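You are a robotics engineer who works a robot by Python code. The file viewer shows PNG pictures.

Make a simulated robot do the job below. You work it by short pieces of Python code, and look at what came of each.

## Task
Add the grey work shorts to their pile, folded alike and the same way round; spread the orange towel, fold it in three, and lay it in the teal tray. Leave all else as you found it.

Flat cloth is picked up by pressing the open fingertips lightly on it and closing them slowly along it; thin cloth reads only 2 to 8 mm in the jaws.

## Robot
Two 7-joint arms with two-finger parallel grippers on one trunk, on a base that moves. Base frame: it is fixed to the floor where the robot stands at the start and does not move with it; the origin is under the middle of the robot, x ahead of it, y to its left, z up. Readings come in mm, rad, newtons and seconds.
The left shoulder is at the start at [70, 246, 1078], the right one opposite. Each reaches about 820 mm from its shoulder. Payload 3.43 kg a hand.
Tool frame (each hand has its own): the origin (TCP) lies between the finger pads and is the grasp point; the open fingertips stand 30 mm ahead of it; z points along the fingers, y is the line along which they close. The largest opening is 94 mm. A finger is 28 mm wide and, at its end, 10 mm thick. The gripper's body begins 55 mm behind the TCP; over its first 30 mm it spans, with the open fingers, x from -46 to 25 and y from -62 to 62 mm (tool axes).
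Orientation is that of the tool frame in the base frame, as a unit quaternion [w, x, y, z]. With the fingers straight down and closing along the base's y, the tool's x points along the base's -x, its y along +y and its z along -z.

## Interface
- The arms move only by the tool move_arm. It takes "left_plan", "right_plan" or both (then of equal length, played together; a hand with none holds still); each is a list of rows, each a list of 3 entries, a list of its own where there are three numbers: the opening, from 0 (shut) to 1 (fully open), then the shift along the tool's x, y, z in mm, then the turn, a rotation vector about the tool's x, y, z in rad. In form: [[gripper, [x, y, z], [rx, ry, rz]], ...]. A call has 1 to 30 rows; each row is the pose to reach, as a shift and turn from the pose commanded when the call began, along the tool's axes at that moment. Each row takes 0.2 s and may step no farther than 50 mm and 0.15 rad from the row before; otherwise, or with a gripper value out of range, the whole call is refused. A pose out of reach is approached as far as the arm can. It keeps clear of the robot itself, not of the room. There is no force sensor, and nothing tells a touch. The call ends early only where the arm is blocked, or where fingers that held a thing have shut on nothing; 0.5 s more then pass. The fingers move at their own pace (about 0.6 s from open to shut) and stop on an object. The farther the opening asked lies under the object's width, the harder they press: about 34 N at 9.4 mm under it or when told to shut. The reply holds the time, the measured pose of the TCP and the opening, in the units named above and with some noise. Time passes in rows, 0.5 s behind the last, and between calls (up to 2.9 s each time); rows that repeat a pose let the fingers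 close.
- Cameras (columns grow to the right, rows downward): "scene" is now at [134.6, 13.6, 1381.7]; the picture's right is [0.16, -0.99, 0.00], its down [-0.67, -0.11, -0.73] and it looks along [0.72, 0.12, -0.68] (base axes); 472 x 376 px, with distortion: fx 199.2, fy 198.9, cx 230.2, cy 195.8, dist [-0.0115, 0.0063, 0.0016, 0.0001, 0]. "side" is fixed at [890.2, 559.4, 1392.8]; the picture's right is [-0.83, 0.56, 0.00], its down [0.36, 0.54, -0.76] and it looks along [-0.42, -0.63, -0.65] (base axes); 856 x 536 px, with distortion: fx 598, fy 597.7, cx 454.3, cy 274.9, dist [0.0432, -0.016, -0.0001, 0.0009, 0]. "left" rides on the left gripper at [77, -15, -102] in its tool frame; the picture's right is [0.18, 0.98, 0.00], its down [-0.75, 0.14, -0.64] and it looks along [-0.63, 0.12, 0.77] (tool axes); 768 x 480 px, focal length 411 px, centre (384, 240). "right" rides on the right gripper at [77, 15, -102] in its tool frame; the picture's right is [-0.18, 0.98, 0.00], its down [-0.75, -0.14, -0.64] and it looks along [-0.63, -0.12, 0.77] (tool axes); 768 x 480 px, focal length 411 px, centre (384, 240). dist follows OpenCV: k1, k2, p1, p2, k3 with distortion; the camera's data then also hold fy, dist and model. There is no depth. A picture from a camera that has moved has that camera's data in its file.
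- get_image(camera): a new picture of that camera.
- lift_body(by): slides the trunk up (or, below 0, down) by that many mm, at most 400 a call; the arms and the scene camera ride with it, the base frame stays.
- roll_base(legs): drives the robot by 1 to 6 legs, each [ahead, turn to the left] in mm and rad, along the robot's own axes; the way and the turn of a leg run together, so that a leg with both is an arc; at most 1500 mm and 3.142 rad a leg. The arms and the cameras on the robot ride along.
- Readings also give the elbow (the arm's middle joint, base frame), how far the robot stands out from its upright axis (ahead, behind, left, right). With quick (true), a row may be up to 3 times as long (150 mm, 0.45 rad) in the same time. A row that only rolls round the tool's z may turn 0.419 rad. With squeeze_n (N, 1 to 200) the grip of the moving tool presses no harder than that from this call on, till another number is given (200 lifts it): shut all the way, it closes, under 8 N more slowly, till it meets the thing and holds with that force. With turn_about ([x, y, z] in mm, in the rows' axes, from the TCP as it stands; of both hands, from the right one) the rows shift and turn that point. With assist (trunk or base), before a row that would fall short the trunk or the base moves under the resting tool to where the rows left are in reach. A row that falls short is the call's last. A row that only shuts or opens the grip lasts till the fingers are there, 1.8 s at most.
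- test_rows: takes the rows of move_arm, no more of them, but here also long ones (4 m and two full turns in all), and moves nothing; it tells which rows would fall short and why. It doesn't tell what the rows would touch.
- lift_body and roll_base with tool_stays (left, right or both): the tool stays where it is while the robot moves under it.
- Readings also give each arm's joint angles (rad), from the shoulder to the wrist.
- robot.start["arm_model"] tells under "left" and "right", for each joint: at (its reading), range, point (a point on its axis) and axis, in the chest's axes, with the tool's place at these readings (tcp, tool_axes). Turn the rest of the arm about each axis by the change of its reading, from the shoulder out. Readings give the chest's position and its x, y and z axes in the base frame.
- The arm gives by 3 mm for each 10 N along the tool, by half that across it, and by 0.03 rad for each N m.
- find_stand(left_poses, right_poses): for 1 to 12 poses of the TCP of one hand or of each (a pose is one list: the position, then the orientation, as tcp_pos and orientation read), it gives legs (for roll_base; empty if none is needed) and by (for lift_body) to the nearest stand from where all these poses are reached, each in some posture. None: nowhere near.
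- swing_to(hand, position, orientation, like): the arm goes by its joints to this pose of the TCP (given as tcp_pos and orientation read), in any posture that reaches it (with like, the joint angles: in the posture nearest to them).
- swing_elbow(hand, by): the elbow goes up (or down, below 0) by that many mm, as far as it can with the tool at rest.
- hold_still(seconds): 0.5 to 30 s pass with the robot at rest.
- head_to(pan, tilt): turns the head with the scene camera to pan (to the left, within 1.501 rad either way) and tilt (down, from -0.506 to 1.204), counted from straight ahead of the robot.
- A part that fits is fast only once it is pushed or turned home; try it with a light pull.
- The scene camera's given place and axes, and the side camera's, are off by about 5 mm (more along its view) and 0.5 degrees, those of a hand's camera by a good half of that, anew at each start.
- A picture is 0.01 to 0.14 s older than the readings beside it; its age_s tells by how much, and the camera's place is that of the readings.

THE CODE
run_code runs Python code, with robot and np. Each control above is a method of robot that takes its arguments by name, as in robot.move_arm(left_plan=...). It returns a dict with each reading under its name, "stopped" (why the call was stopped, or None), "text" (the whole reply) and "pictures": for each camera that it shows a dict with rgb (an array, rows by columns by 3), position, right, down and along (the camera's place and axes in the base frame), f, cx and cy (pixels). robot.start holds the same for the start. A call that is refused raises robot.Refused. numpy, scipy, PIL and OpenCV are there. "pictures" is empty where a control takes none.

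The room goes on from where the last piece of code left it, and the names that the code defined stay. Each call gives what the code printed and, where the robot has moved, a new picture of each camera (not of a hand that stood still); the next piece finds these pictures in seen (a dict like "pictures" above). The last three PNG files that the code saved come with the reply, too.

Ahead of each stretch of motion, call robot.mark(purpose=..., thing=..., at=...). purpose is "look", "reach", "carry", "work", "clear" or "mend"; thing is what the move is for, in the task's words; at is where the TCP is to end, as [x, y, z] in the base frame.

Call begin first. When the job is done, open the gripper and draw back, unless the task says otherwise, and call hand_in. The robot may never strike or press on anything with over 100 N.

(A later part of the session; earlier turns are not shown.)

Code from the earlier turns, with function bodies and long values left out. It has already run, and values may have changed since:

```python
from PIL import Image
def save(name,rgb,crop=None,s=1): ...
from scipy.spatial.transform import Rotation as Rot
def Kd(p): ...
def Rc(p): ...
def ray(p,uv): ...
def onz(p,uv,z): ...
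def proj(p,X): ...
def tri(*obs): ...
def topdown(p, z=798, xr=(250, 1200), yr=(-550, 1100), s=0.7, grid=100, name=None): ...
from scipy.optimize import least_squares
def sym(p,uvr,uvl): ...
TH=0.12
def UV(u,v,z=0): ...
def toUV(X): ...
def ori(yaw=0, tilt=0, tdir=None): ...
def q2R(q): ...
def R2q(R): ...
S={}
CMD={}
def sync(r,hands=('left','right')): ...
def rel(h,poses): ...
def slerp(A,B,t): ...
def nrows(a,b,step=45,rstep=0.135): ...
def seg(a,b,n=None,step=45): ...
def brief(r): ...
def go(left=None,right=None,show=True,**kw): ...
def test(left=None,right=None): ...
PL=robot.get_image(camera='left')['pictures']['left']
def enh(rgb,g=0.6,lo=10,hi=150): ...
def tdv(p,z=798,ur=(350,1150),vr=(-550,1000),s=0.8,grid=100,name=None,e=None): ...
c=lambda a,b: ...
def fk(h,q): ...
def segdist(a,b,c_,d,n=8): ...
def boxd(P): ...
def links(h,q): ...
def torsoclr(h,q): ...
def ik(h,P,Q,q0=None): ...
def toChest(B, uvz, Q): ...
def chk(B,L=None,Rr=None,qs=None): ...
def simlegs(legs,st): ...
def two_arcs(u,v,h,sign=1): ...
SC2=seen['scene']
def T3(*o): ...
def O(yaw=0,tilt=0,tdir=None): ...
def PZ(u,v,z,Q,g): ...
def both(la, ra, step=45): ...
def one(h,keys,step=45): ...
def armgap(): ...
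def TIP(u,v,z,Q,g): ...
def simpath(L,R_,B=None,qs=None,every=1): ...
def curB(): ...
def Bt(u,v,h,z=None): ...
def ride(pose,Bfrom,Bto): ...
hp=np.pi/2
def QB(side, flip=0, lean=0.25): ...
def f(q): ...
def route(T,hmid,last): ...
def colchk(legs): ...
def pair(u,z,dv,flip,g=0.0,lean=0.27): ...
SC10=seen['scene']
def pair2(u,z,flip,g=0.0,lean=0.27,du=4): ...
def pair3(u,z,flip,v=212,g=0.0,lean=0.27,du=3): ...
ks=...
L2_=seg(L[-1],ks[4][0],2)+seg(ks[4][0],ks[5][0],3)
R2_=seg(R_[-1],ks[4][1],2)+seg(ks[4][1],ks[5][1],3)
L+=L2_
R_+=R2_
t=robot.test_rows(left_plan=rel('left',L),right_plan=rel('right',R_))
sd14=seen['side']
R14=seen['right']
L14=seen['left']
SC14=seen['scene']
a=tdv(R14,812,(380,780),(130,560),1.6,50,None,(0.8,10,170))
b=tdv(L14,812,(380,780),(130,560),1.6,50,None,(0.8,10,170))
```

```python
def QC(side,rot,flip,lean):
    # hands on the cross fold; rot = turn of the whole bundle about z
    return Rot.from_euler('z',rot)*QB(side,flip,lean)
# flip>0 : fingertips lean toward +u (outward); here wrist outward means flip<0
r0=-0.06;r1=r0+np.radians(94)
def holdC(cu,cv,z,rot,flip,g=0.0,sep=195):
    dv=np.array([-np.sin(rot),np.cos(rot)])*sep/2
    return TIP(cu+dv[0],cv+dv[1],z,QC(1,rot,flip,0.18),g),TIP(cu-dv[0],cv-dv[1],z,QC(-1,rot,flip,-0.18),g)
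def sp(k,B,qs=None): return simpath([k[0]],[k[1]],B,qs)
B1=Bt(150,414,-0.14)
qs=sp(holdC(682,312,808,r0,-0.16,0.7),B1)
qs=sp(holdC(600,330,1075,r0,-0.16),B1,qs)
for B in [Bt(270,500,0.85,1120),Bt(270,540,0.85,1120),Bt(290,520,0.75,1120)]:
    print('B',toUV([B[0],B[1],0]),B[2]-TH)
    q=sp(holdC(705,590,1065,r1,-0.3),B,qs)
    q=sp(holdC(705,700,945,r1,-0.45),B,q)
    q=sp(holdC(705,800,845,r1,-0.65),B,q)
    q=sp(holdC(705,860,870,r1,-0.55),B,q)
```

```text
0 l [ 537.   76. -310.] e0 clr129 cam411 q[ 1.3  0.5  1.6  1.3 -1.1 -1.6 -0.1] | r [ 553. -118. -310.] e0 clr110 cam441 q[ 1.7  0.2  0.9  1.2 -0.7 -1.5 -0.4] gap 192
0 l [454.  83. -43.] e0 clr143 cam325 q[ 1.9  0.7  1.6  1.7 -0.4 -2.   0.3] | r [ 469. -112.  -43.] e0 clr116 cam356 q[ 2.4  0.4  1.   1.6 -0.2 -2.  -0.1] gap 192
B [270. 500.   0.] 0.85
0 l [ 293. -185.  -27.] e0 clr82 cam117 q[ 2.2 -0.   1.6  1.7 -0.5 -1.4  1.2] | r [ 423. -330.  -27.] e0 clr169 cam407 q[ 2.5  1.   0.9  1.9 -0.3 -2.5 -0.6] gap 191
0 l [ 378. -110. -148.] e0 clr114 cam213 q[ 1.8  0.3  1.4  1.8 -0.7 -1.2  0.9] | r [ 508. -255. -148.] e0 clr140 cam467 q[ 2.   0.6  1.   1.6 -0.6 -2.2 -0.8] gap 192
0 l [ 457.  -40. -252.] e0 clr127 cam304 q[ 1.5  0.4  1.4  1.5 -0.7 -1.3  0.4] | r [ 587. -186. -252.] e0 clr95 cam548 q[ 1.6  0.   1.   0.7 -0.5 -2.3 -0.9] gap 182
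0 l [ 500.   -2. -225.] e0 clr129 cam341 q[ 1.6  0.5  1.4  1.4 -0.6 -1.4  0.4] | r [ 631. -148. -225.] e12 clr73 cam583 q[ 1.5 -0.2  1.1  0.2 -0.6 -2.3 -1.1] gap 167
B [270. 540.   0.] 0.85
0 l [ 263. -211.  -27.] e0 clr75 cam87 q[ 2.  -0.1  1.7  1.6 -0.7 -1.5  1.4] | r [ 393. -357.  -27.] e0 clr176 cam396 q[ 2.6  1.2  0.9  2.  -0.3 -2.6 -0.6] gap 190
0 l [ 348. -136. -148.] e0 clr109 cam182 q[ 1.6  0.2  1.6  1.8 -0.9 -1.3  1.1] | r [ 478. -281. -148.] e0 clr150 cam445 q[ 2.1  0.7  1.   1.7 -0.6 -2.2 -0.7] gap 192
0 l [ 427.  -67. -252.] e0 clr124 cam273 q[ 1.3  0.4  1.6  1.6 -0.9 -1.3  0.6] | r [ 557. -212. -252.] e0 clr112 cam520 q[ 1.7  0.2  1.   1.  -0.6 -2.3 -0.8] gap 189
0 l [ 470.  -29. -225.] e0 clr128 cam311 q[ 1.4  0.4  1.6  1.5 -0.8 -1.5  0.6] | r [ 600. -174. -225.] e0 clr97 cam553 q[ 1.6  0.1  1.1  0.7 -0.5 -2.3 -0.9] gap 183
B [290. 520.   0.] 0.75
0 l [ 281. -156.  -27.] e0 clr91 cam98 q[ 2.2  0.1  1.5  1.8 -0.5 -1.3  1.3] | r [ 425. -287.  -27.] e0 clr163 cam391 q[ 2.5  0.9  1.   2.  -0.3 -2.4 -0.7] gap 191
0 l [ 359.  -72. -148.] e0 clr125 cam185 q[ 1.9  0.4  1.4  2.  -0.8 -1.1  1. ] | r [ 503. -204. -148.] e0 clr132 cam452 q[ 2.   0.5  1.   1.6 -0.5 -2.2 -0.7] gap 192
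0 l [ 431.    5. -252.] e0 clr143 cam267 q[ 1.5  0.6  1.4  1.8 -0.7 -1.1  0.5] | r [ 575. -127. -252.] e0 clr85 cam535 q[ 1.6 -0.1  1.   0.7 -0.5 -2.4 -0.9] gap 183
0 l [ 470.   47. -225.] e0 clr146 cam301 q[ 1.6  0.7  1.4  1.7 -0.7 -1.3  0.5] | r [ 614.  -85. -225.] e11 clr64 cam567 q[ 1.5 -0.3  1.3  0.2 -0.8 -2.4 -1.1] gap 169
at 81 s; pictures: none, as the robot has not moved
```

```python
B1=Bt(205,455,0.22);B2=Bt(275,515,0.85)
qs=sp(holdC(682,312,808,r0,-0.16,0.7),B1)
qs=sp(holdC(600,312,1000,r0,-0.16),B1,qs)
k=holdC(705,600,1068,r1,-0.3);k1=(ride(k[0],B2,B1),ride(k[1],B2,B1));print(toUV(k1[0][0]),toUV(k1[1][0]))
qs=sp(k1,B1,qs)
q=sp(holdC(705,700,945,r1,-0.45),B2,qs)
q=sp(holdC(705,800,845,r1,-0.6),B2,q)
q=sp(holdC(705,845,870,r1,-0.45),B2,q)
legs=two_arcs(205,455,0.22);print(legs);colchk(legs)
```

```text
0 l [ 467. -146. -310.] e0 clr73 cam375 q[ 1.4 -0.2  1.5  0.9 -1.  -1.6 -0.3] | r [ 413. -333. -310.] e0 clr167 cam363 q[ 2.1  1.   0.5  1.9 -1.  -1.4 -0.2] gap 192
0 l [ 387. -128. -118.] e0 clr92 cam291 q[ 1.8  0.   1.6  1.5 -0.6 -1.8  0.2] | r [ 333. -316. -118.] e0 clr179 cam291 q[ 2.9  1.2  0.3  2.3 -0.5 -2.   0.2] gap 192
[ 523.9  337.2 1096.2] [ 682.6  223.9 1096.2]
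0 l [ 285. -185.  -51.] e0 clr81 cam110 q[ 2.2 -0.   1.5  1.7 -0.6 -1.3  1.2] | r [ 416. -330.  -51.] e0 clr168 cam401 q[ 2.6  1.   0.7  2.  -0.4 -2.2 -0.8] gap 191
0 l [ 364. -116. -176.] e0 clr111 cam198 q[ 1.8  0.2  1.3  1.8 -0.8 -1.1  0.9] | r [ 494. -261. -176.] e0 clr136 cam454 q[ 2.2  0.6  0.8  1.7 -0.6 -1.9 -0.9] gap 192
0 l [ 442.  -47. -278.] e0 clr125 cam286 q[ 1.5  0.4  1.3  1.6 -0.7 -1.1  0.4] | r [ 572. -192. -278.] e0 clr101 cam530 q[ 1.7  0.1  0.8  0.9 -0.5 -2.1 -1. ] gap 187
0 l [ 473.  -20. -251.] e0 clr127 cam307 q[ 1.6  0.4  1.3  1.6 -0.8 -1.2  0.5] | r [ 603. -165. -251.] e0 clr97 cam548 q[ 1.7  0.   0.9  0.8 -0.5 -2.  -1.1] gap 186
[[83.72923556005036, 0.3867192319256124], [83.72923556005036, -0.028719231925612432]]
124 436 0.25
205 455 0.22
column max u 191
at 81 s; pictures: none, as the robot has not moved
```

```python
legs=two_arcs(200,440,0.1);print(legs)
robot.mark(purpose="reach",thing="grey work shorts, folded edge",at=[float(a) for a in UV(683,312,838)])
r=robot.roll_base(legs=legs);sync(r)
k=holdC(682,312,885,r0,-0.16,0.72)
L,R_=both([k[0]],[k[1]])
t=robot.test_rows(left_plan=rel('left',L),right_plan=rel('right',R_));print(t['text'])
if t['text'].startswith('every'):
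    r=go(L,R_);print(armgap())
    R15=robot.get_image(camera='right')['pictures']['right'];L15=robot.get_image(camera='left')['pictures']['left']
    a=tdv(L15,815,(560,780),(130,520),2,25,None,(0.8,10,170));b=tdv(R15,815,(560,780),(130,520),2,25,None,(0.8,10,170))
    Image.fromarray(np.vstack([a,b])).save('b.png')
```

```text
[[80.1525230778373, 0.2701285717972724], [80.1525230778373, -0.03212857179727241]]
every row is in reach
t 85.9 stopped None
  left uv [692.8 414.2 913.8] open 68.0 q [1.454, 0.112, 1.581, 1.265, -0.897, -1.77, -0.035] elb [ 533.3  722.4 1114. ]
  right uv [681.6 219.2 914.2] open 68.0 q [2.185, 0.757, 0.668, 1.855, -0.75, -1.531, -0.185] elb [ 509.    36.3 1257. ]
  base [148.1, 457.7, 0.219] chest [147.7, 459.4, 1147.2]
193.14540588151922
at 86 s; pictures: scene, right, left, side, b.png
```

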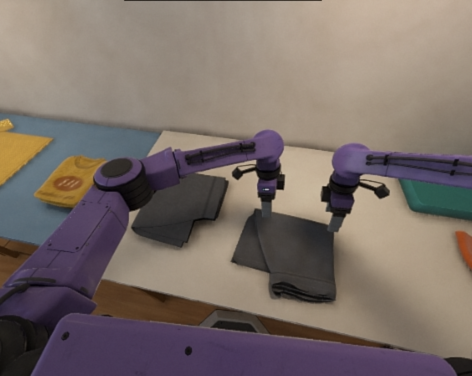

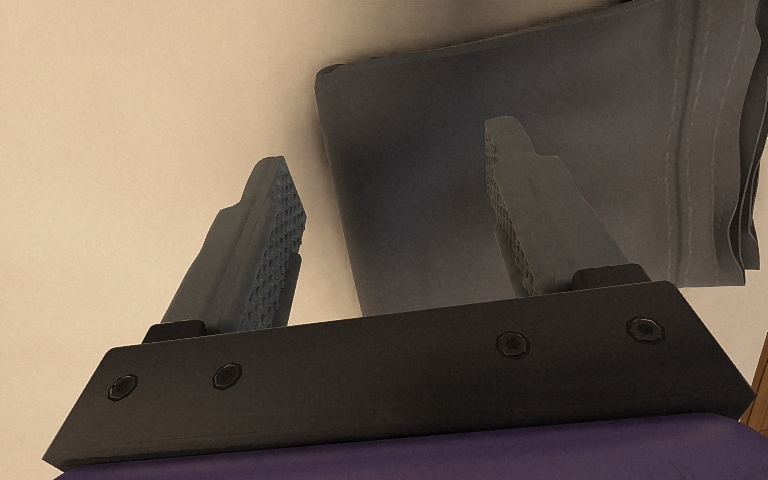

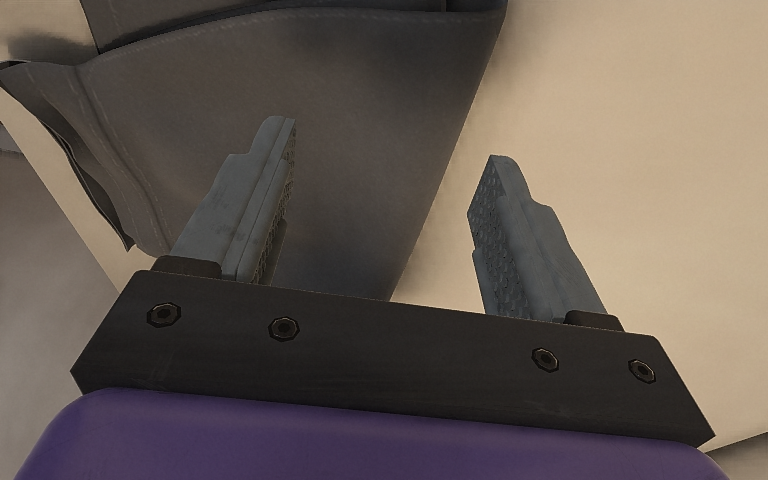

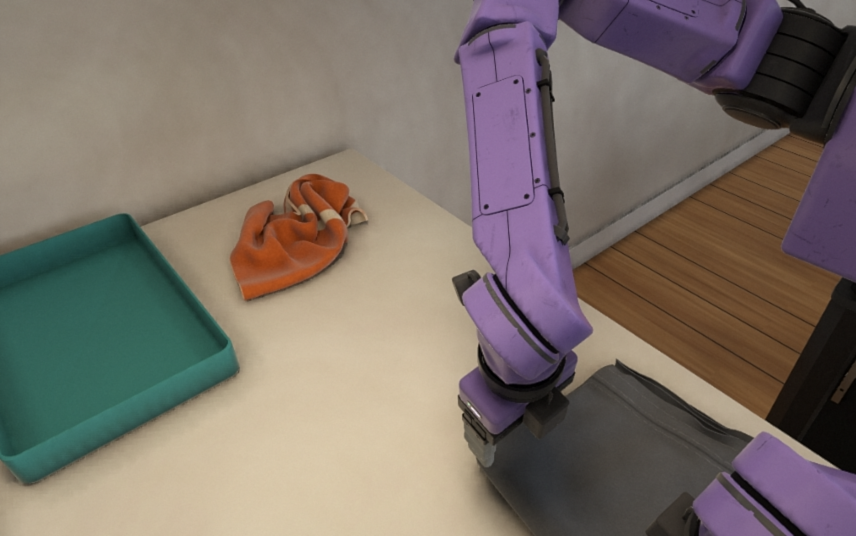

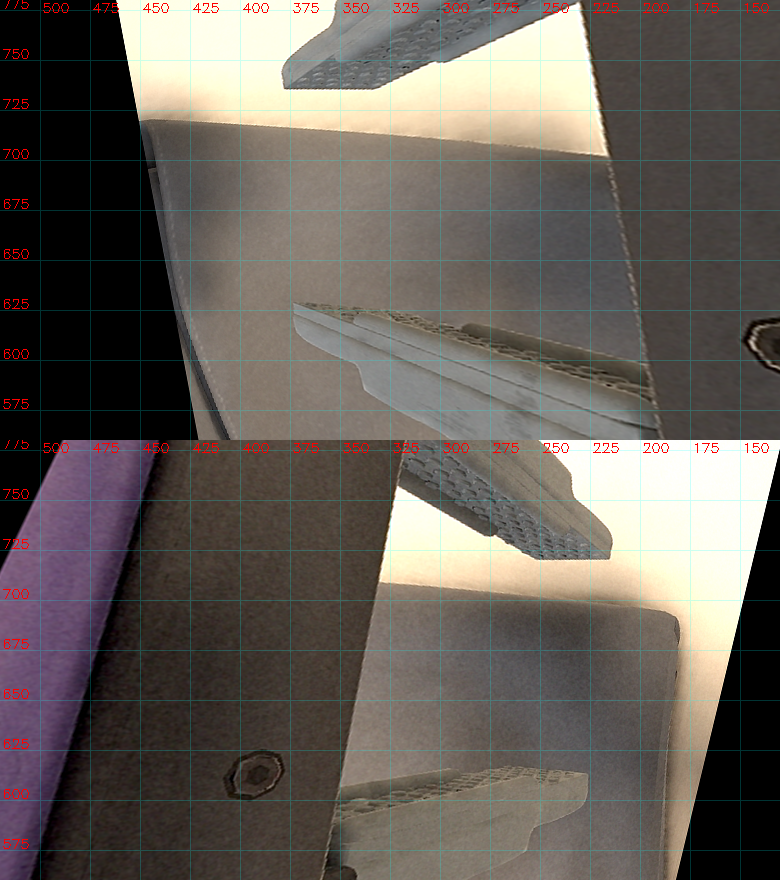

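```python
r0=-0.09
hc=lambda *a,**k:holdC(*a,sep=187,**k)
ks=[hc(684,318,835,r0,-0.16,0.72),hc(682,318,813,r0,-0.16,0.72),hc(682,318,806,r0,-0.16,0.72)]
L,R_=both([k[0] for k in ks],[k[1] for k in ks],step=28)
t=robot.test_rows(left_plan=rel('left',L),right_plan=rel('right',R_));print(t['text'])
if t['text'].startswith('every'):
    r=go(L,R_);print('cmd',toUV(CMD['left'][0]),toUV(CMD['right'][0]))
```

```text
every row is in reach
t 87.2 stopped None
  left uv [695.6 415.6 838.4] open 68.0 q [1.319, 0.077, 1.545, 1.166, -1.052, -1.653, -0.182] elb [ 527.  712. 1075.]
  right uv [678.6 229.4 838.3] open 67.7 q [1.986, 0.686, 0.668, 1.787, -0.902, -1.349, -0.168] elb [ 536.5   55.2 1222. ]
  base [148.1, 457.7, 0.217] chest [145.8, 459.3, 1148.0]
cmd [695.6 416.  835.1] [678.8 229.8 835.1]
at 87 s; pictures: scene, right, left, side
```

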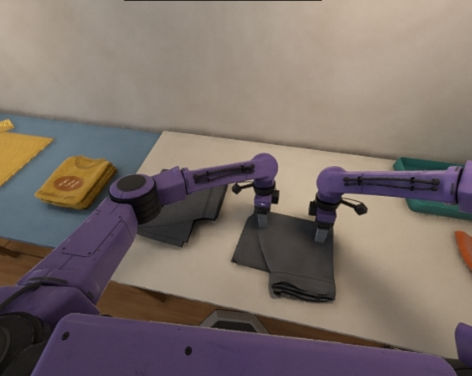

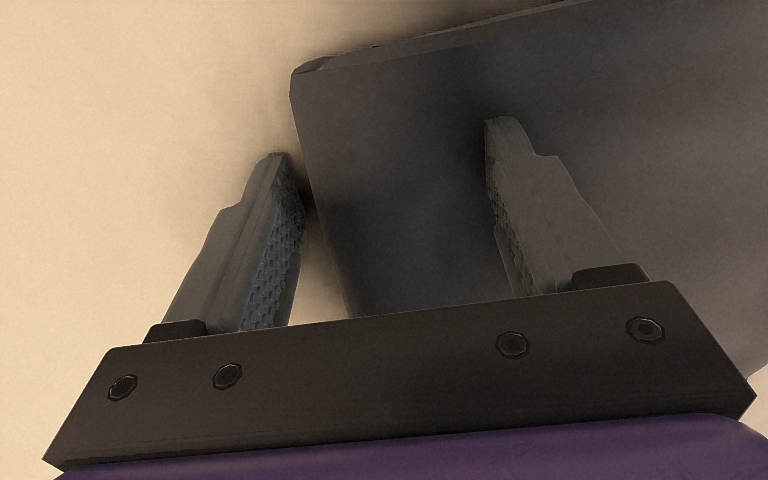

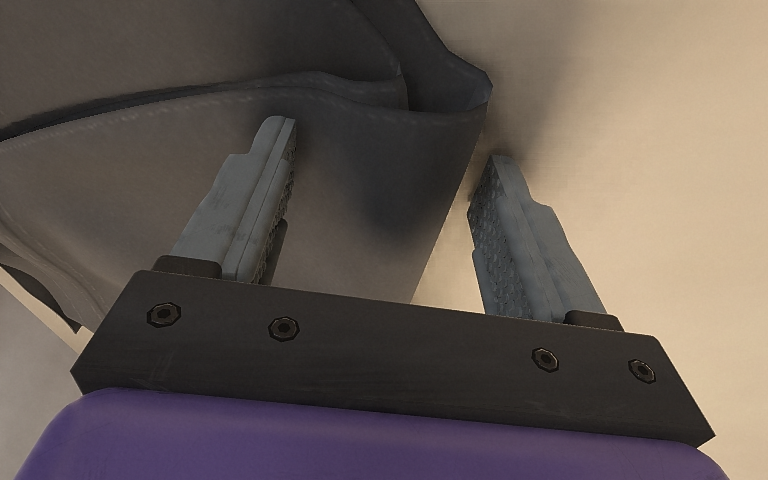

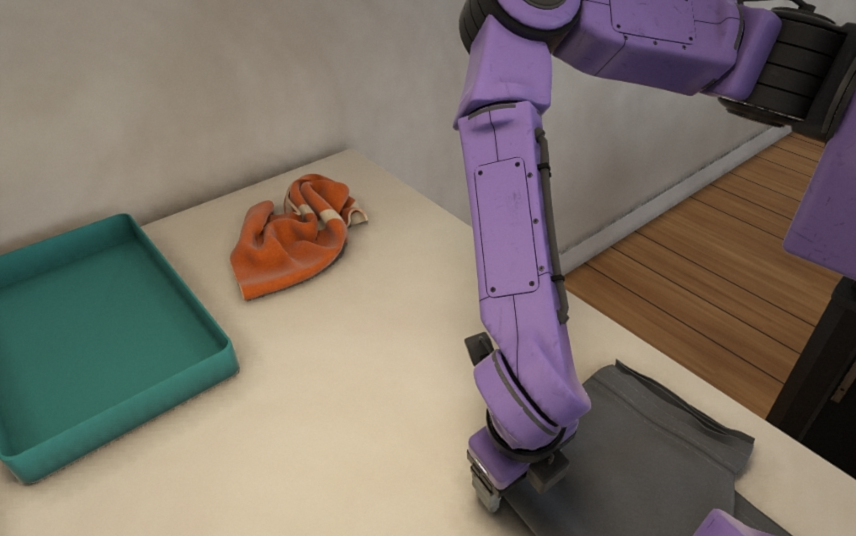

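```python
a=hc(682,318,806,r0,-0.16,0.72);b=hc(658,320,809,r0,-0.28,0.05);c_=hc(658,320,809.5,r0,-0.28,0.0)
L=seg(a[0],b[0],9)+[c_[0]]*2;R_=seg(a[1],b[1],9)+[c_[1]]*2
robot.mark(purpose="reach",thing="grey work shorts, pinch the folded edge",at=[float(x) for x in L[-1][0]])
r=go(L,R_);print('cmd',toUV(CMD['left'][0]),toUV(CMD['right'][0]))
```

```text
t 90.0 stopped None
  left uv [675.5 417.1 839.4] open 12.2 q [1.326, 0.065, 1.525, 1.147, -0.904, -1.744, -0.14] elb [ 527.5  707.9 1076. ]
  right uv [658.8 232.4 838.9] open 12.6 q [1.977, 0.677, 0.667, 1.777, -0.764, -1.422, -0.209] elb [ 538.7   56.9 1220. ]
  base [148.1, 457.7, 0.219] chest [147.0, 459.5, 1147.8]
cmd [675.  417.7 837.9] [658.2 231.5 837.9]
at 90 s; pictures: scene, right, left, side
```

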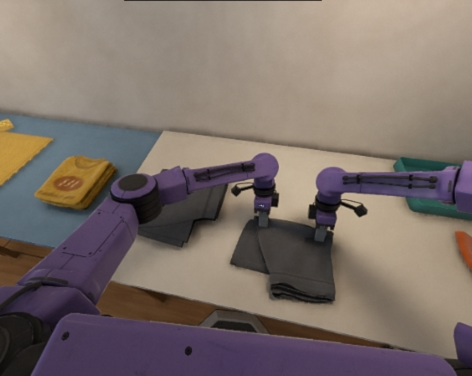

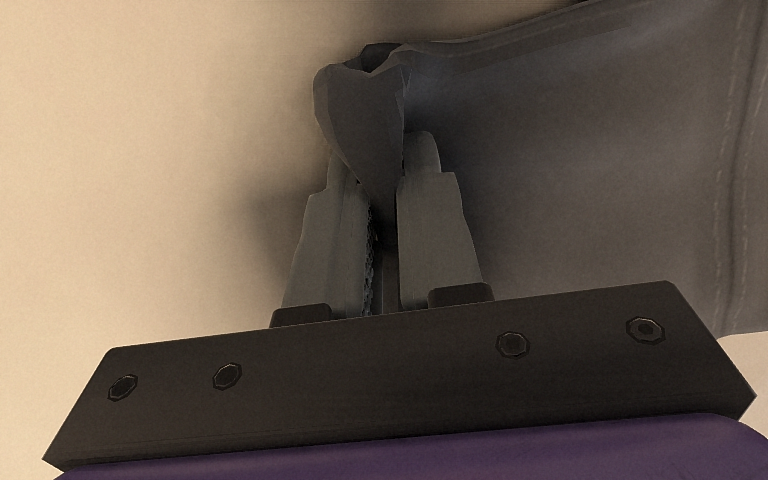

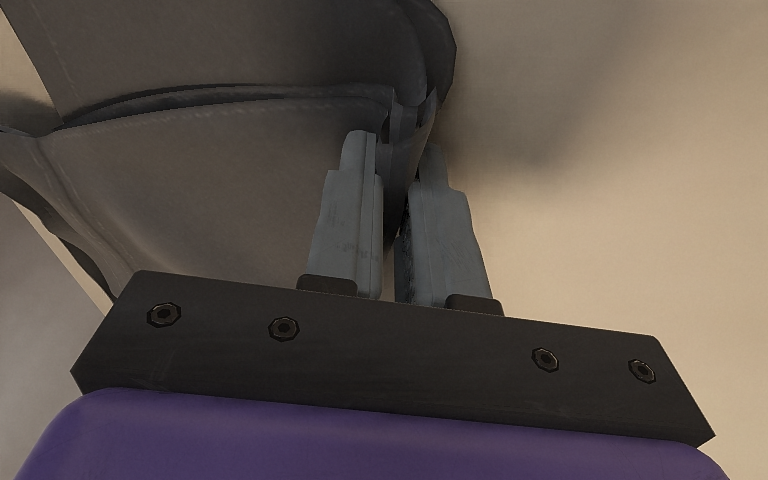

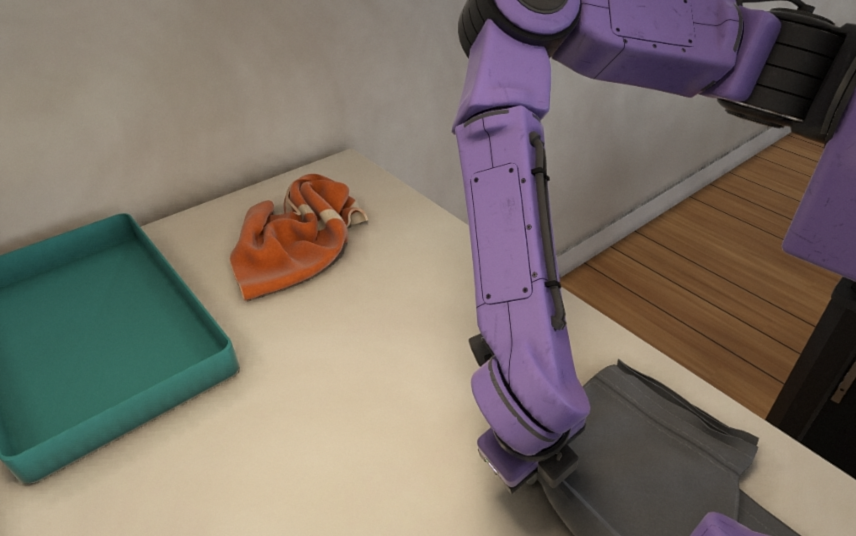

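```python
ks=[hc(652,320,850,r0,-0.3),hc(628,322,925,r0,-0.32),hc(605,324,1000,r0,-0.32),hc(600,324,1060,r0+0.12,-0.3)]
L,R_=both([k[0] for k in ks],[k[1] for k in ks],step=32)
t=robot.test_rows(left_plan=rel('left',L),right_plan=rel('right',R_));print(t['text'])
if t['text'].startswith('every'):
    robot.mark(purpose="carry",thing="grey work shorts to their pile",at=[float(x) for x in UV(700,815,865)])
    r=go(L,R_)
```

```text
every row is in reach
t 95.6 stopped None
  left uv [ 605.3  423.  1088.1] open 10.1 q [1.81, 0.246, 1.639, 1.552, -0.36, -1.967, 0.386] elb [ 519.7  760.2 1217. ]
  right uv [ 610.8  235.9 1088.8] open 11.9 q [2.642, 0.759, 0.684, 1.979, -0.136, -2.028, -0.059] elb [ 440.6   28.5 1332. ]
  base [148.1, 457.7, 0.219] chest [147.7, 459.3, 1147.2]
at 96 s; pictures: scene, right, left, side
```

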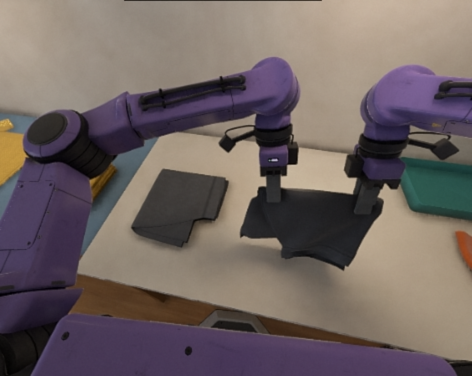

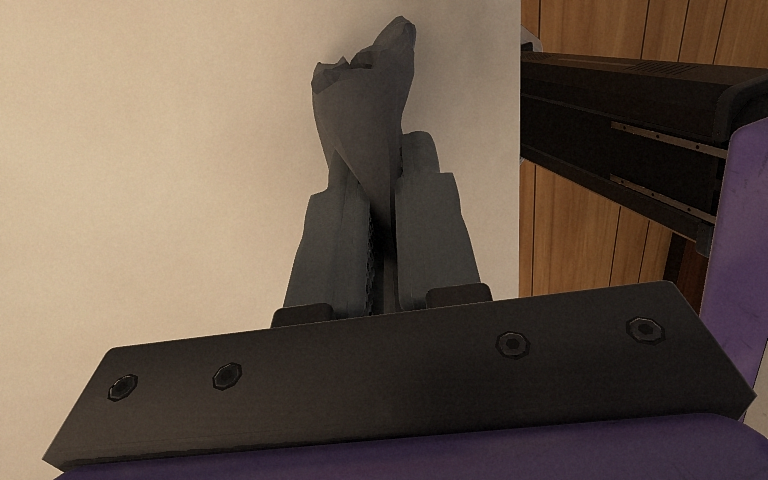

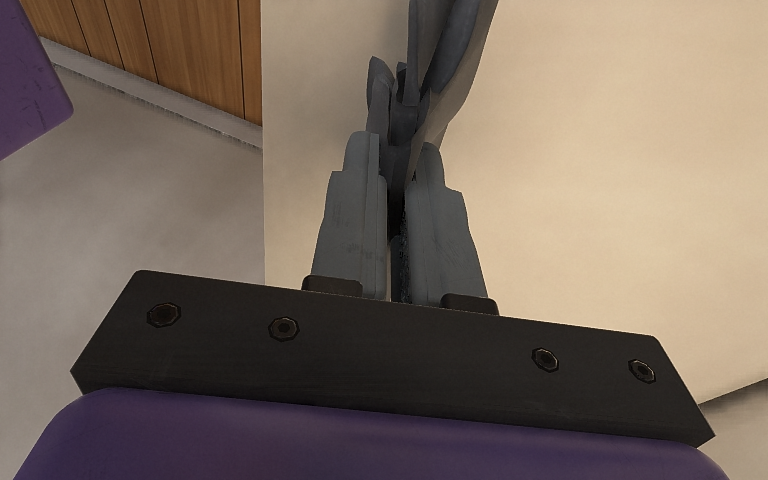

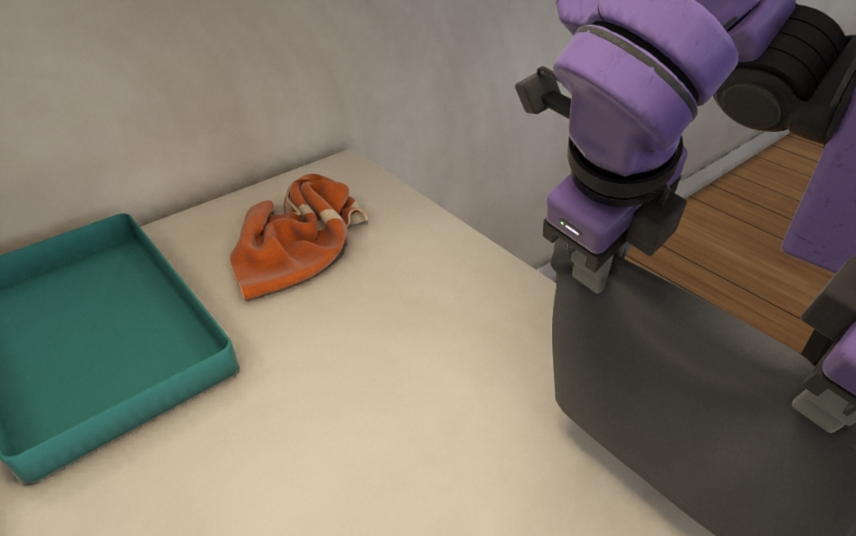

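```python
SC16=robot.get_image(camera='scene')['pictures']['scene']
save('a.png',enh(SC16['rgb'],0.8,10,170),(120,155,400,280),5)
ims=[]
for p in (PL,SC16,SC2,SC10):
    ims.append(tdv(p,822,(490,880),(540,900),1.5,50,None,(0.9,10,170)))
Image.fromarray(np.vstack([np.hstack(ims[:2]),np.hstack(ims[2:])])).save('b.png')
```

```text
at 99 s; pictures: a.png, b.png
```

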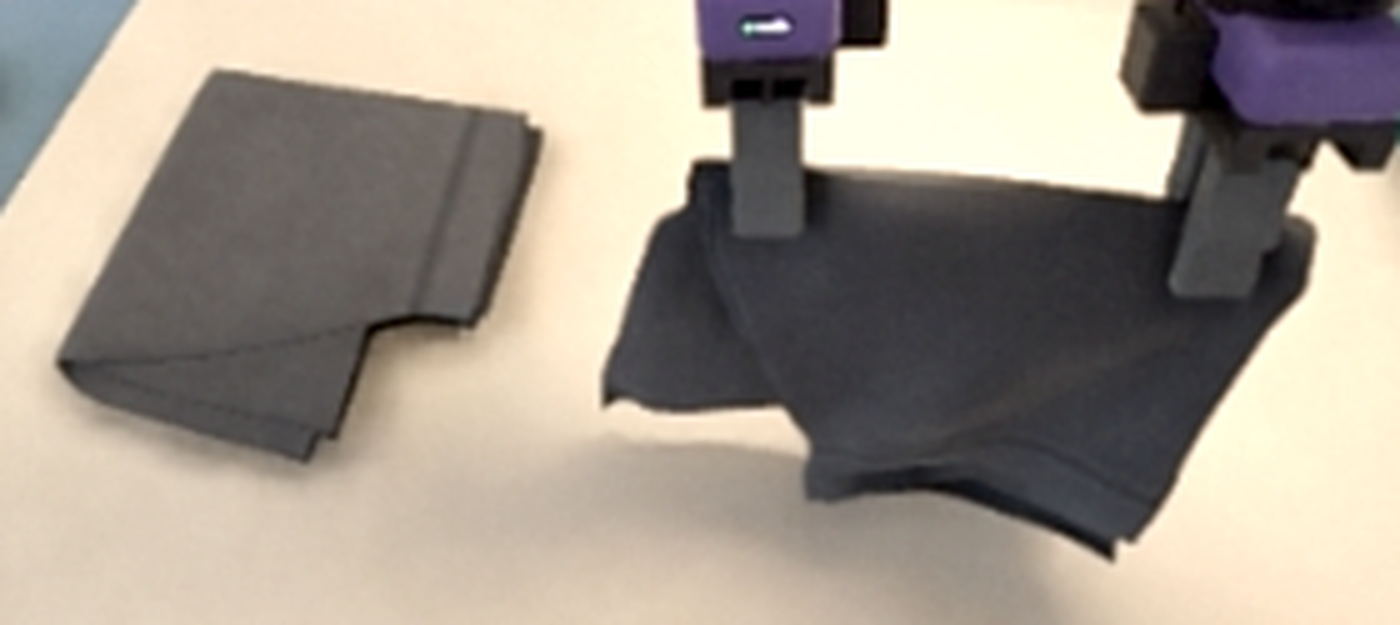

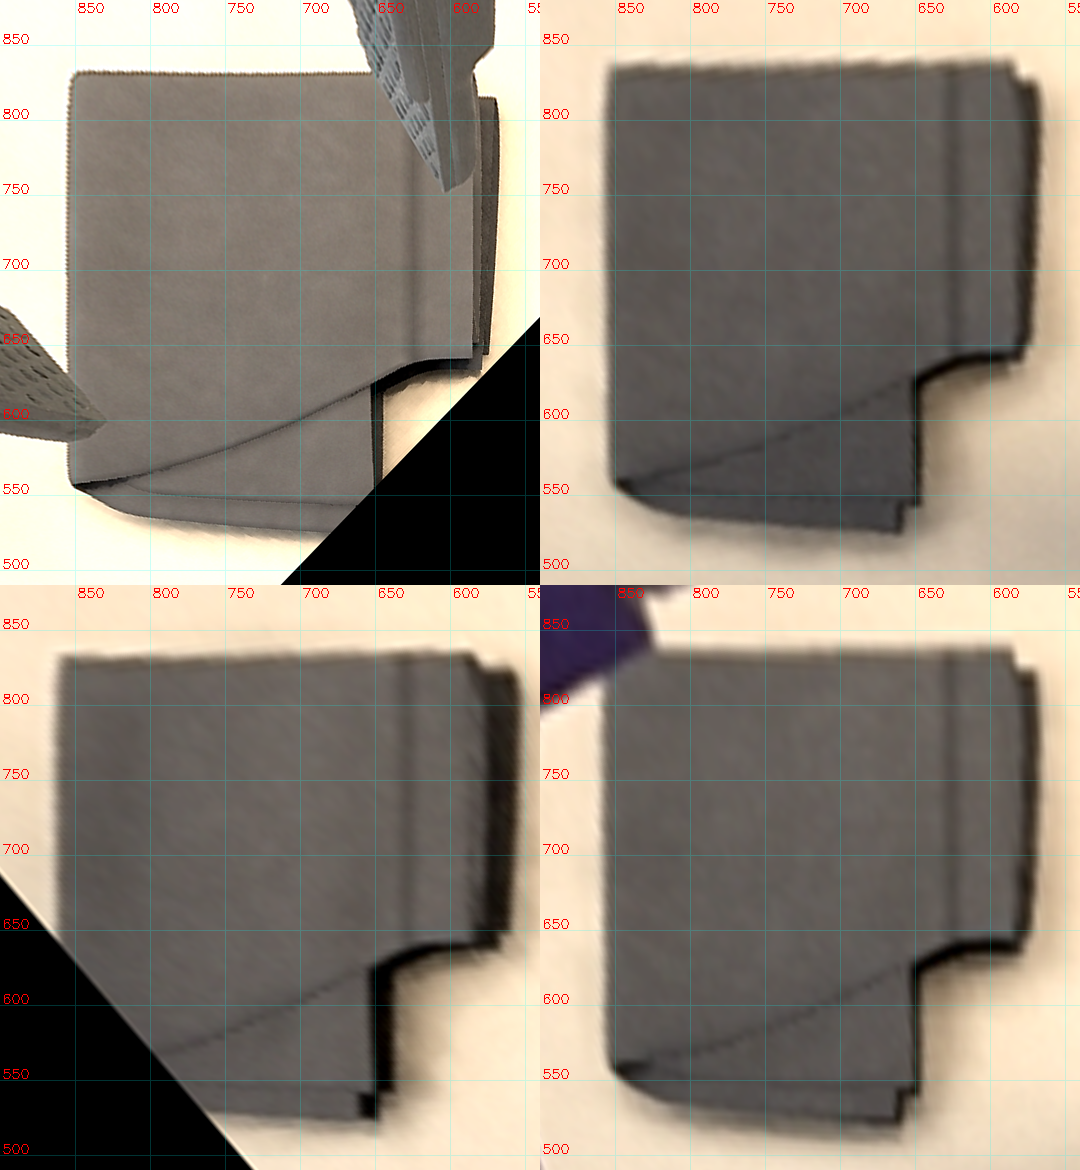

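```python
r1=hp
k=hc(690,590,1065,r1,-0.3);Bc=curB();k1=(ride(k[0],B2,Bc),ride(k[1],B2,Bc));print(toUV(k1[0][0]),toUV(k1[1][0]))
# turn about the bundle's middle so that the hands keep their distance
c0=np.array([600,324.]);c1=toUV((k1[0][0]+k1[0][1].apply([0,0,30])+k1[1][0]+k1[1][1].apply([0,0,30]))/2)[:2]
ra_=r0+0.12;rb_=r1-(B2[2]-Bc[2]);n=8
ks=[hc(*(c0+(c1-c0)*t),1060+5*t,ra_+(rb_-ra_)*t,-0.3) for t in np.arange(1,n+1)/n]
L=[k[0] for k in ks];R_=[k[1] for k in ks]
qs=simpath(L,R_,every=4)
st=S['robot x, y, heading'];T=np.array(B2[:3])
f=lambda q:(simlegs([[q[0],q[1]],[q[2],T[2]-st[2]-q[1]]],st)-T)[:2].tolist()+[0.01*(q[0]-20)]
s=least_squares(f,[20,0.6,90]);legs=[[float(s.x[0]),float(s.x[1])],[float(s.x[2]),float(T[2]-st[2]-s.x[1])]];print(legs);mx=colchk(legs)
t=robot.test_rows(left_plan=rel('left',L),right_plan=rel('right',R_));print(t['text'])
if t['text'].startswith('every') and mx<365:
    r=go(L,R_)
    r=robot.roll_base(legs=legs);sync(r);brief(r)
```

```text
[ 489.8  283.8 1093. ] [ 626.5  156.2 1093. ]
0 l [384. -68. -58.] e0 clr111 cam272 q[ 1.8  0.2  1.6  1.6 -0.4 -1.9  0.5] | r [ 390. -255.  -58.] e0 clr153 cam327 q[ 2.6  0.8  0.7  2.  -0.2 -2.1 -0.1] gap 184
4 l [ 318. -128.  -56.] e0 clr101 cam169 q[ 1.9  0.2  1.6  1.8 -0.6 -1.5  0.9] | r [ 395. -298.  -56.] e0 clr164 cam364 q[ 2.6  0.9  0.7  2.  -0.3 -2.2 -0.4] gap 184
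7 l [ 272. -182.  -54.] e0 clr83 cam97 q[ 2.1 -0.   1.6  1.8 -0.6 -1.3  1.3] | r [ 395. -323.  -54.] e0 clr171 cam379 q[ 2.6  1.1  0.8  2.1 -0.4 -2.3 -0.7] gap 184
[[20.0, 0.822867180702195], [88.8797820711771, -0.071867180702195]]
219 446 0.92
275 515 0.85
column max u 347
every row is in reach
t 102.0 stopped None
  left uv [ 490.5  284.3 1092.8] open 7.9 q [2.077, -0.01, 1.576, 1.756, -0.653, -1.337, 1.283] elb [ 501.5  683.9 1287. ]
  right uv [ 626.6  156.5 1092.9] open 9.4 q [2.623, 1.065, 0.785, 2.096, -0.396, -2.325, -0.648] elb [ 416.3  -31.1 1275. ]
  base [148.1, 457.7, 0.219] chest [147.8, 459.9, 1147.2]
t 106.0 stopped None
  left uv [ 589.7  601.9 1093.2] open 7.6 q [2.077, -0.012, 1.574, 1.754, -0.649, -1.337, 1.283] elb [ 325.1  900.6 1288. ]
  right uv [ 776.4  603.1 1093.7] open 9.0 q [2.621, 1.063, 0.785, 2.093, -0.393, -2.323, -0.653] elb [ 753.2  324.2 1275. ]
  base [209.6, 547.8, 0.975] chest [209.6, 545.7, 1147.2]
at 106 s; pictures: scene, right, left, side
```

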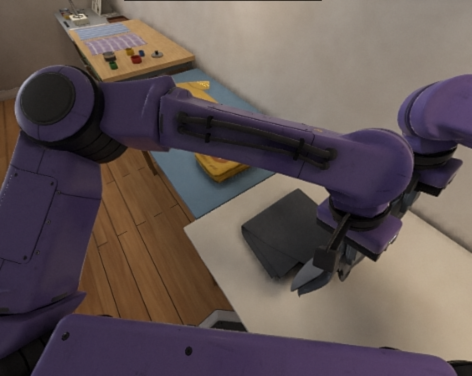

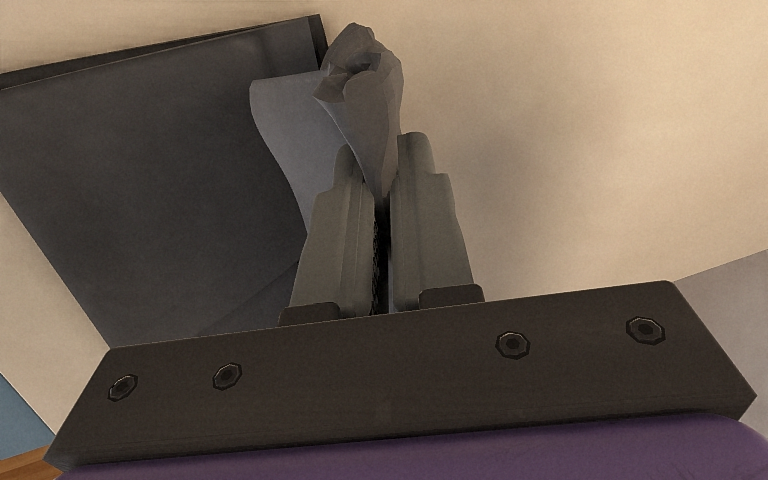

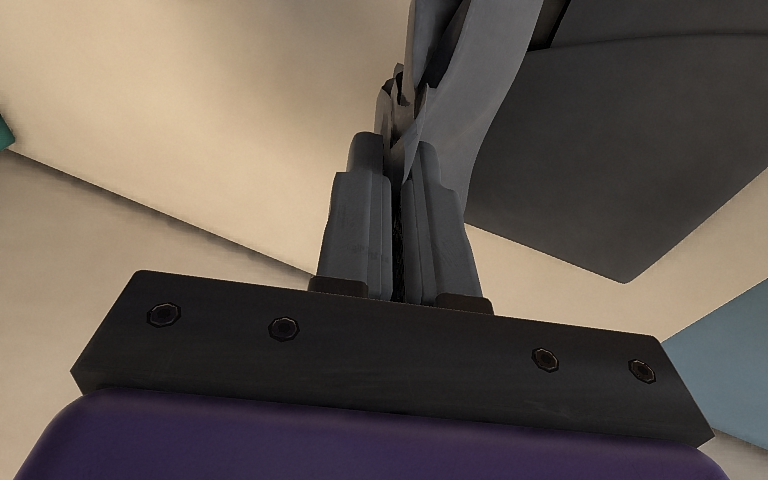

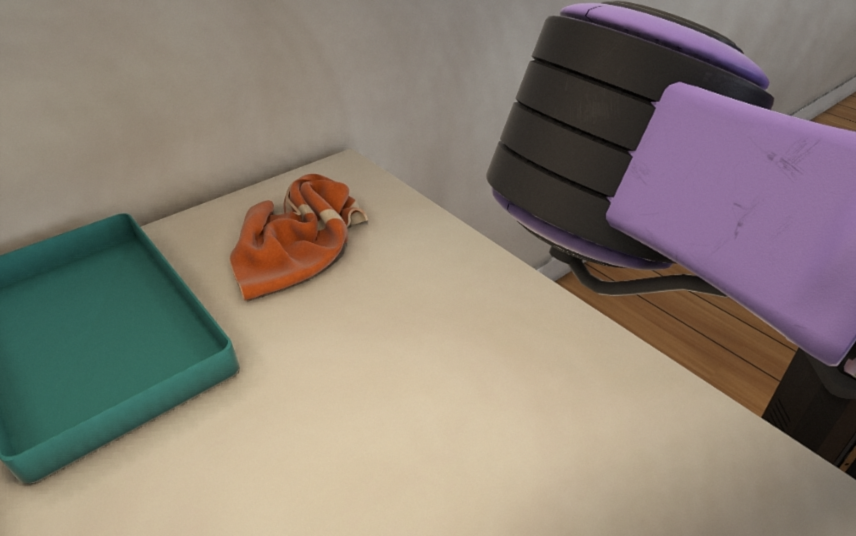

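```python
R17a=seen['right'];L17a=seen['left']
R17=robot.get_image(camera='right')['pictures']['right'];L17=robot.get_image(camera='left')['pictures']['left']
a=np.hstack([enh(R17a['rgb'],0.7,10,150)[0:300,200:480],enh(R17['rgb'],0.7,10,150)[0:300,200:480]])
save('a.png',a,None,2.2)
a=np.hstack([enh(L17a['rgb'],0.7,10,150)[0:300,330:610],enh(L17['rgb'],0.7,10,150)[0:300,330:610]])
save('b.png',a,None,2.2)
for z in (900,920):print(toUV(onz(R17,(251,81),z)))
print(S['left_opening'],S['right_opening'])
```

```text
[808.1 638.4 900. ]
[809.8 637.4 920. ]
7.6 9.0
at 109 s; pictures: a.png, b.png
```

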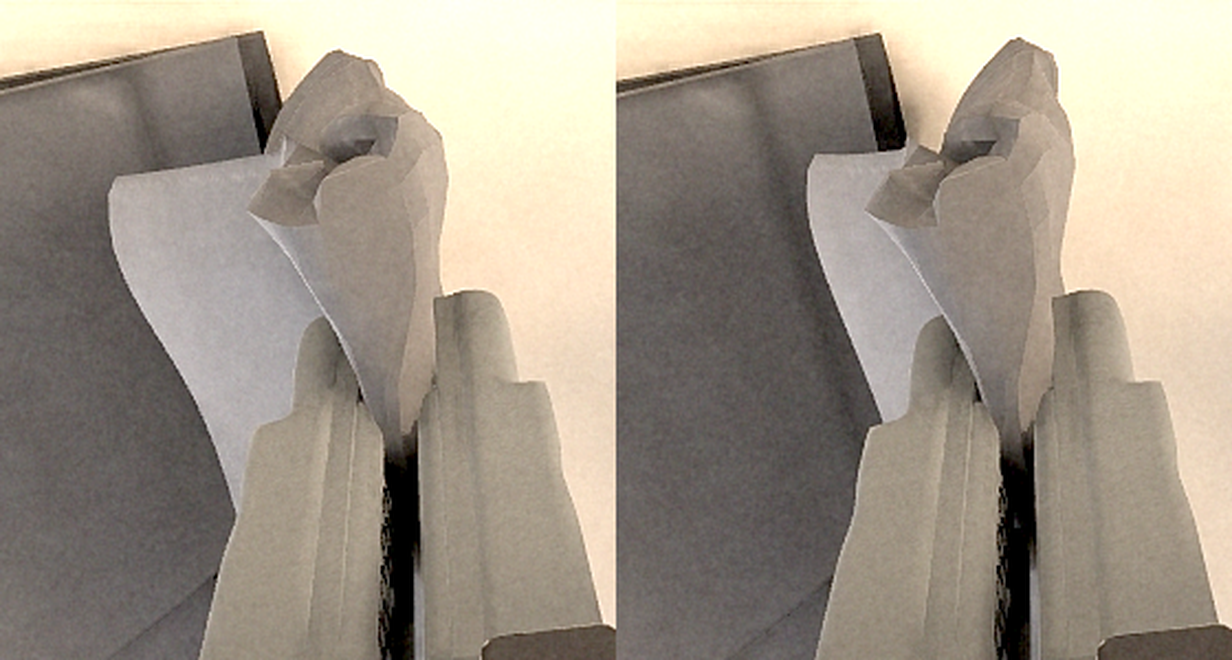

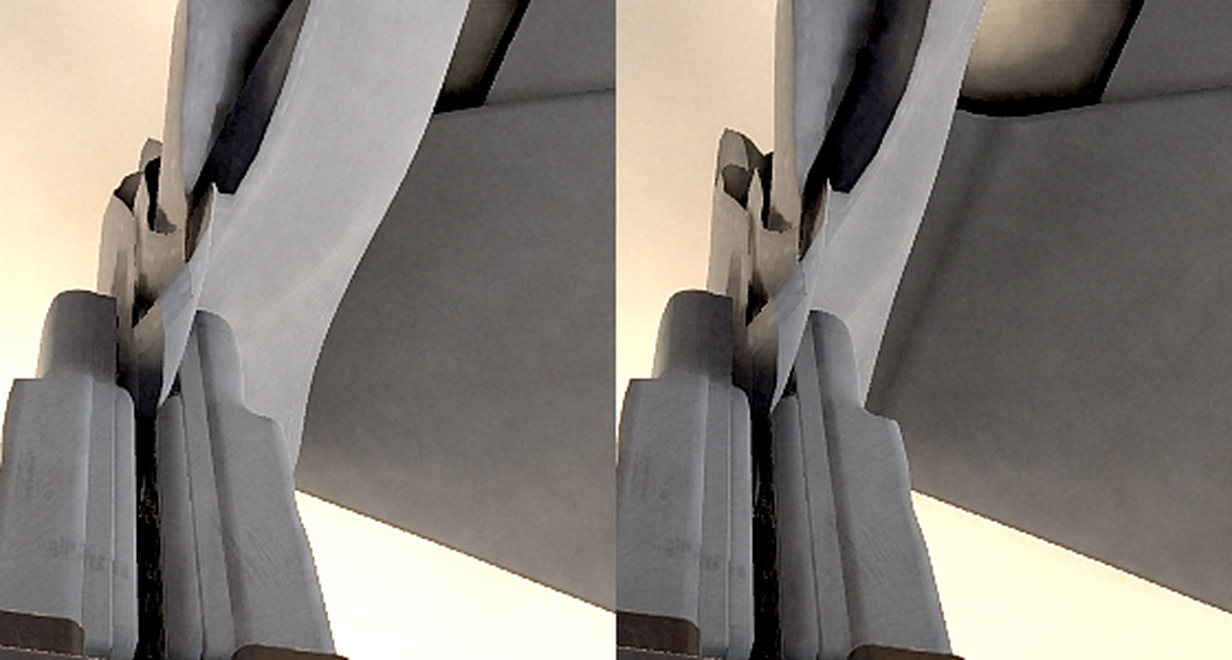

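```python
ks=[hc(690,598,1030,r1,-0.42),hc(690,616,1002,r1,-0.5),hc(690,638,976,r1,-0.55),hc(690,692,940,r1,-0.6),hc(690,750,898,r1,-0.65),hc(690,790,863,r1,-0.7),hc(690,806,840,r1,-0.7)]
L,R_=both([k[0] for k in ks],[k[1] for k in ks],step=26);print(len(L))
t=robot.test_rows(left_plan=rel('left',L),right_plan=rel('right',R_));print(t['text'])
if t['text'].startswith('every'):
    r=go(L,R_)
```

```text
17
every row is in reach
t 114.6 stopped None
  left uv [591.9 822.8 864.8] open 7.9 q [1.34, 0.44, 1.466, 1.504, -0.688, -1.265, 0.389] elb [ 236.   996.9 1081. ]
  right uv [778.  823.4 865.2] open 9.4 q [1.587, -0.002, 0.853, 0.721, -0.428, -2.286, -0.911] elb [ 678.9  643.4 1132. ]
  base [209.6, 547.8, 0.973] chest [209.2, 544.5, 1146.7]
at 115 s; pictures: scene, right, left, side
```

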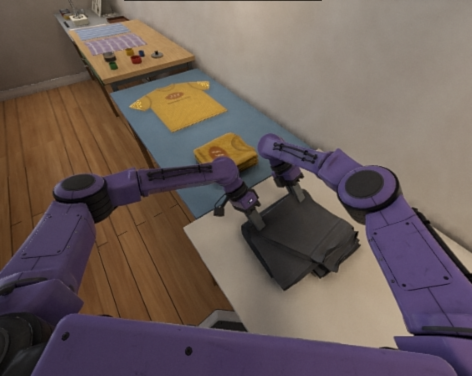

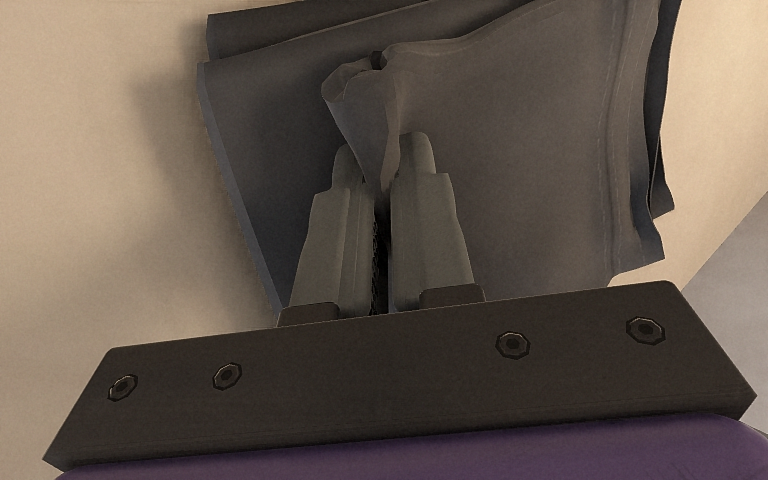

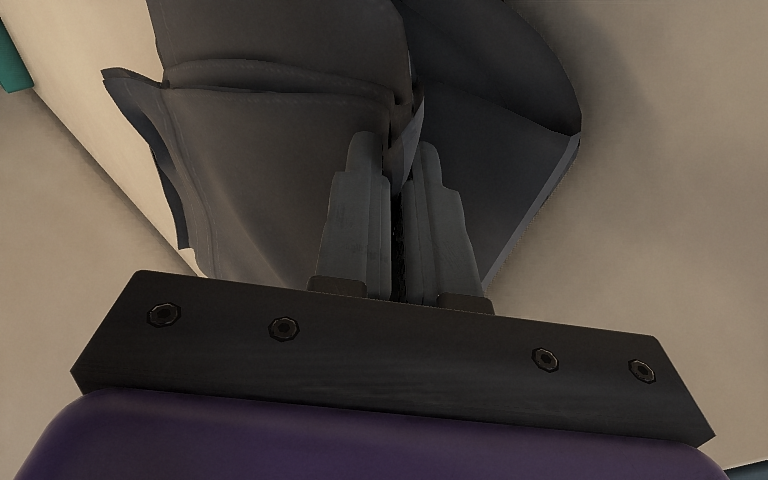

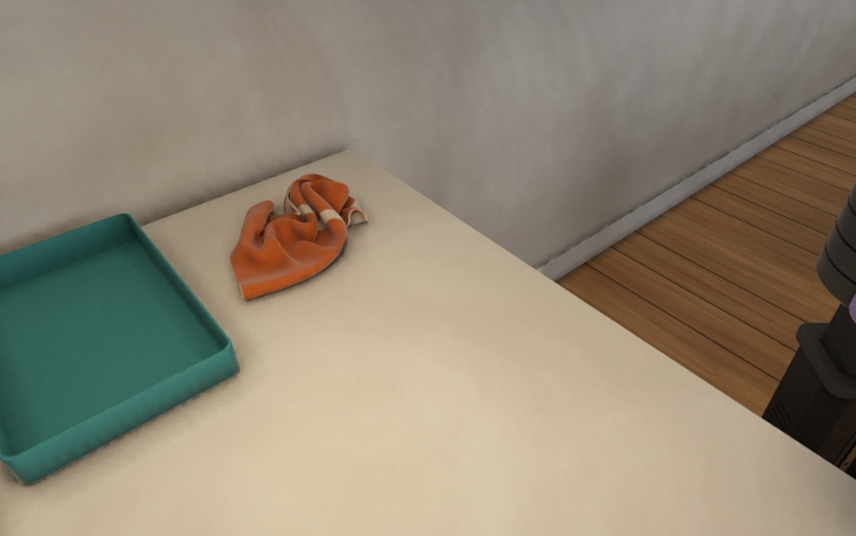

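```python
SC18=seen['scene'];R18=seen['right'];L18=seen['left']
save('a.png',enh(SC18['rgb'],0.7,10,140),(225,175,375,300),8)
ims=[tdv(p,z,(490,900),(520,900),1.5,50,None,(0.8,10,150)) for p,z in((SC18,835),(R18,830),(L18,830))]
Image.fromarray(np.hstack(ims)).save('b.png')
```

```text
at 115 s; pictures: a.png, b.png
```

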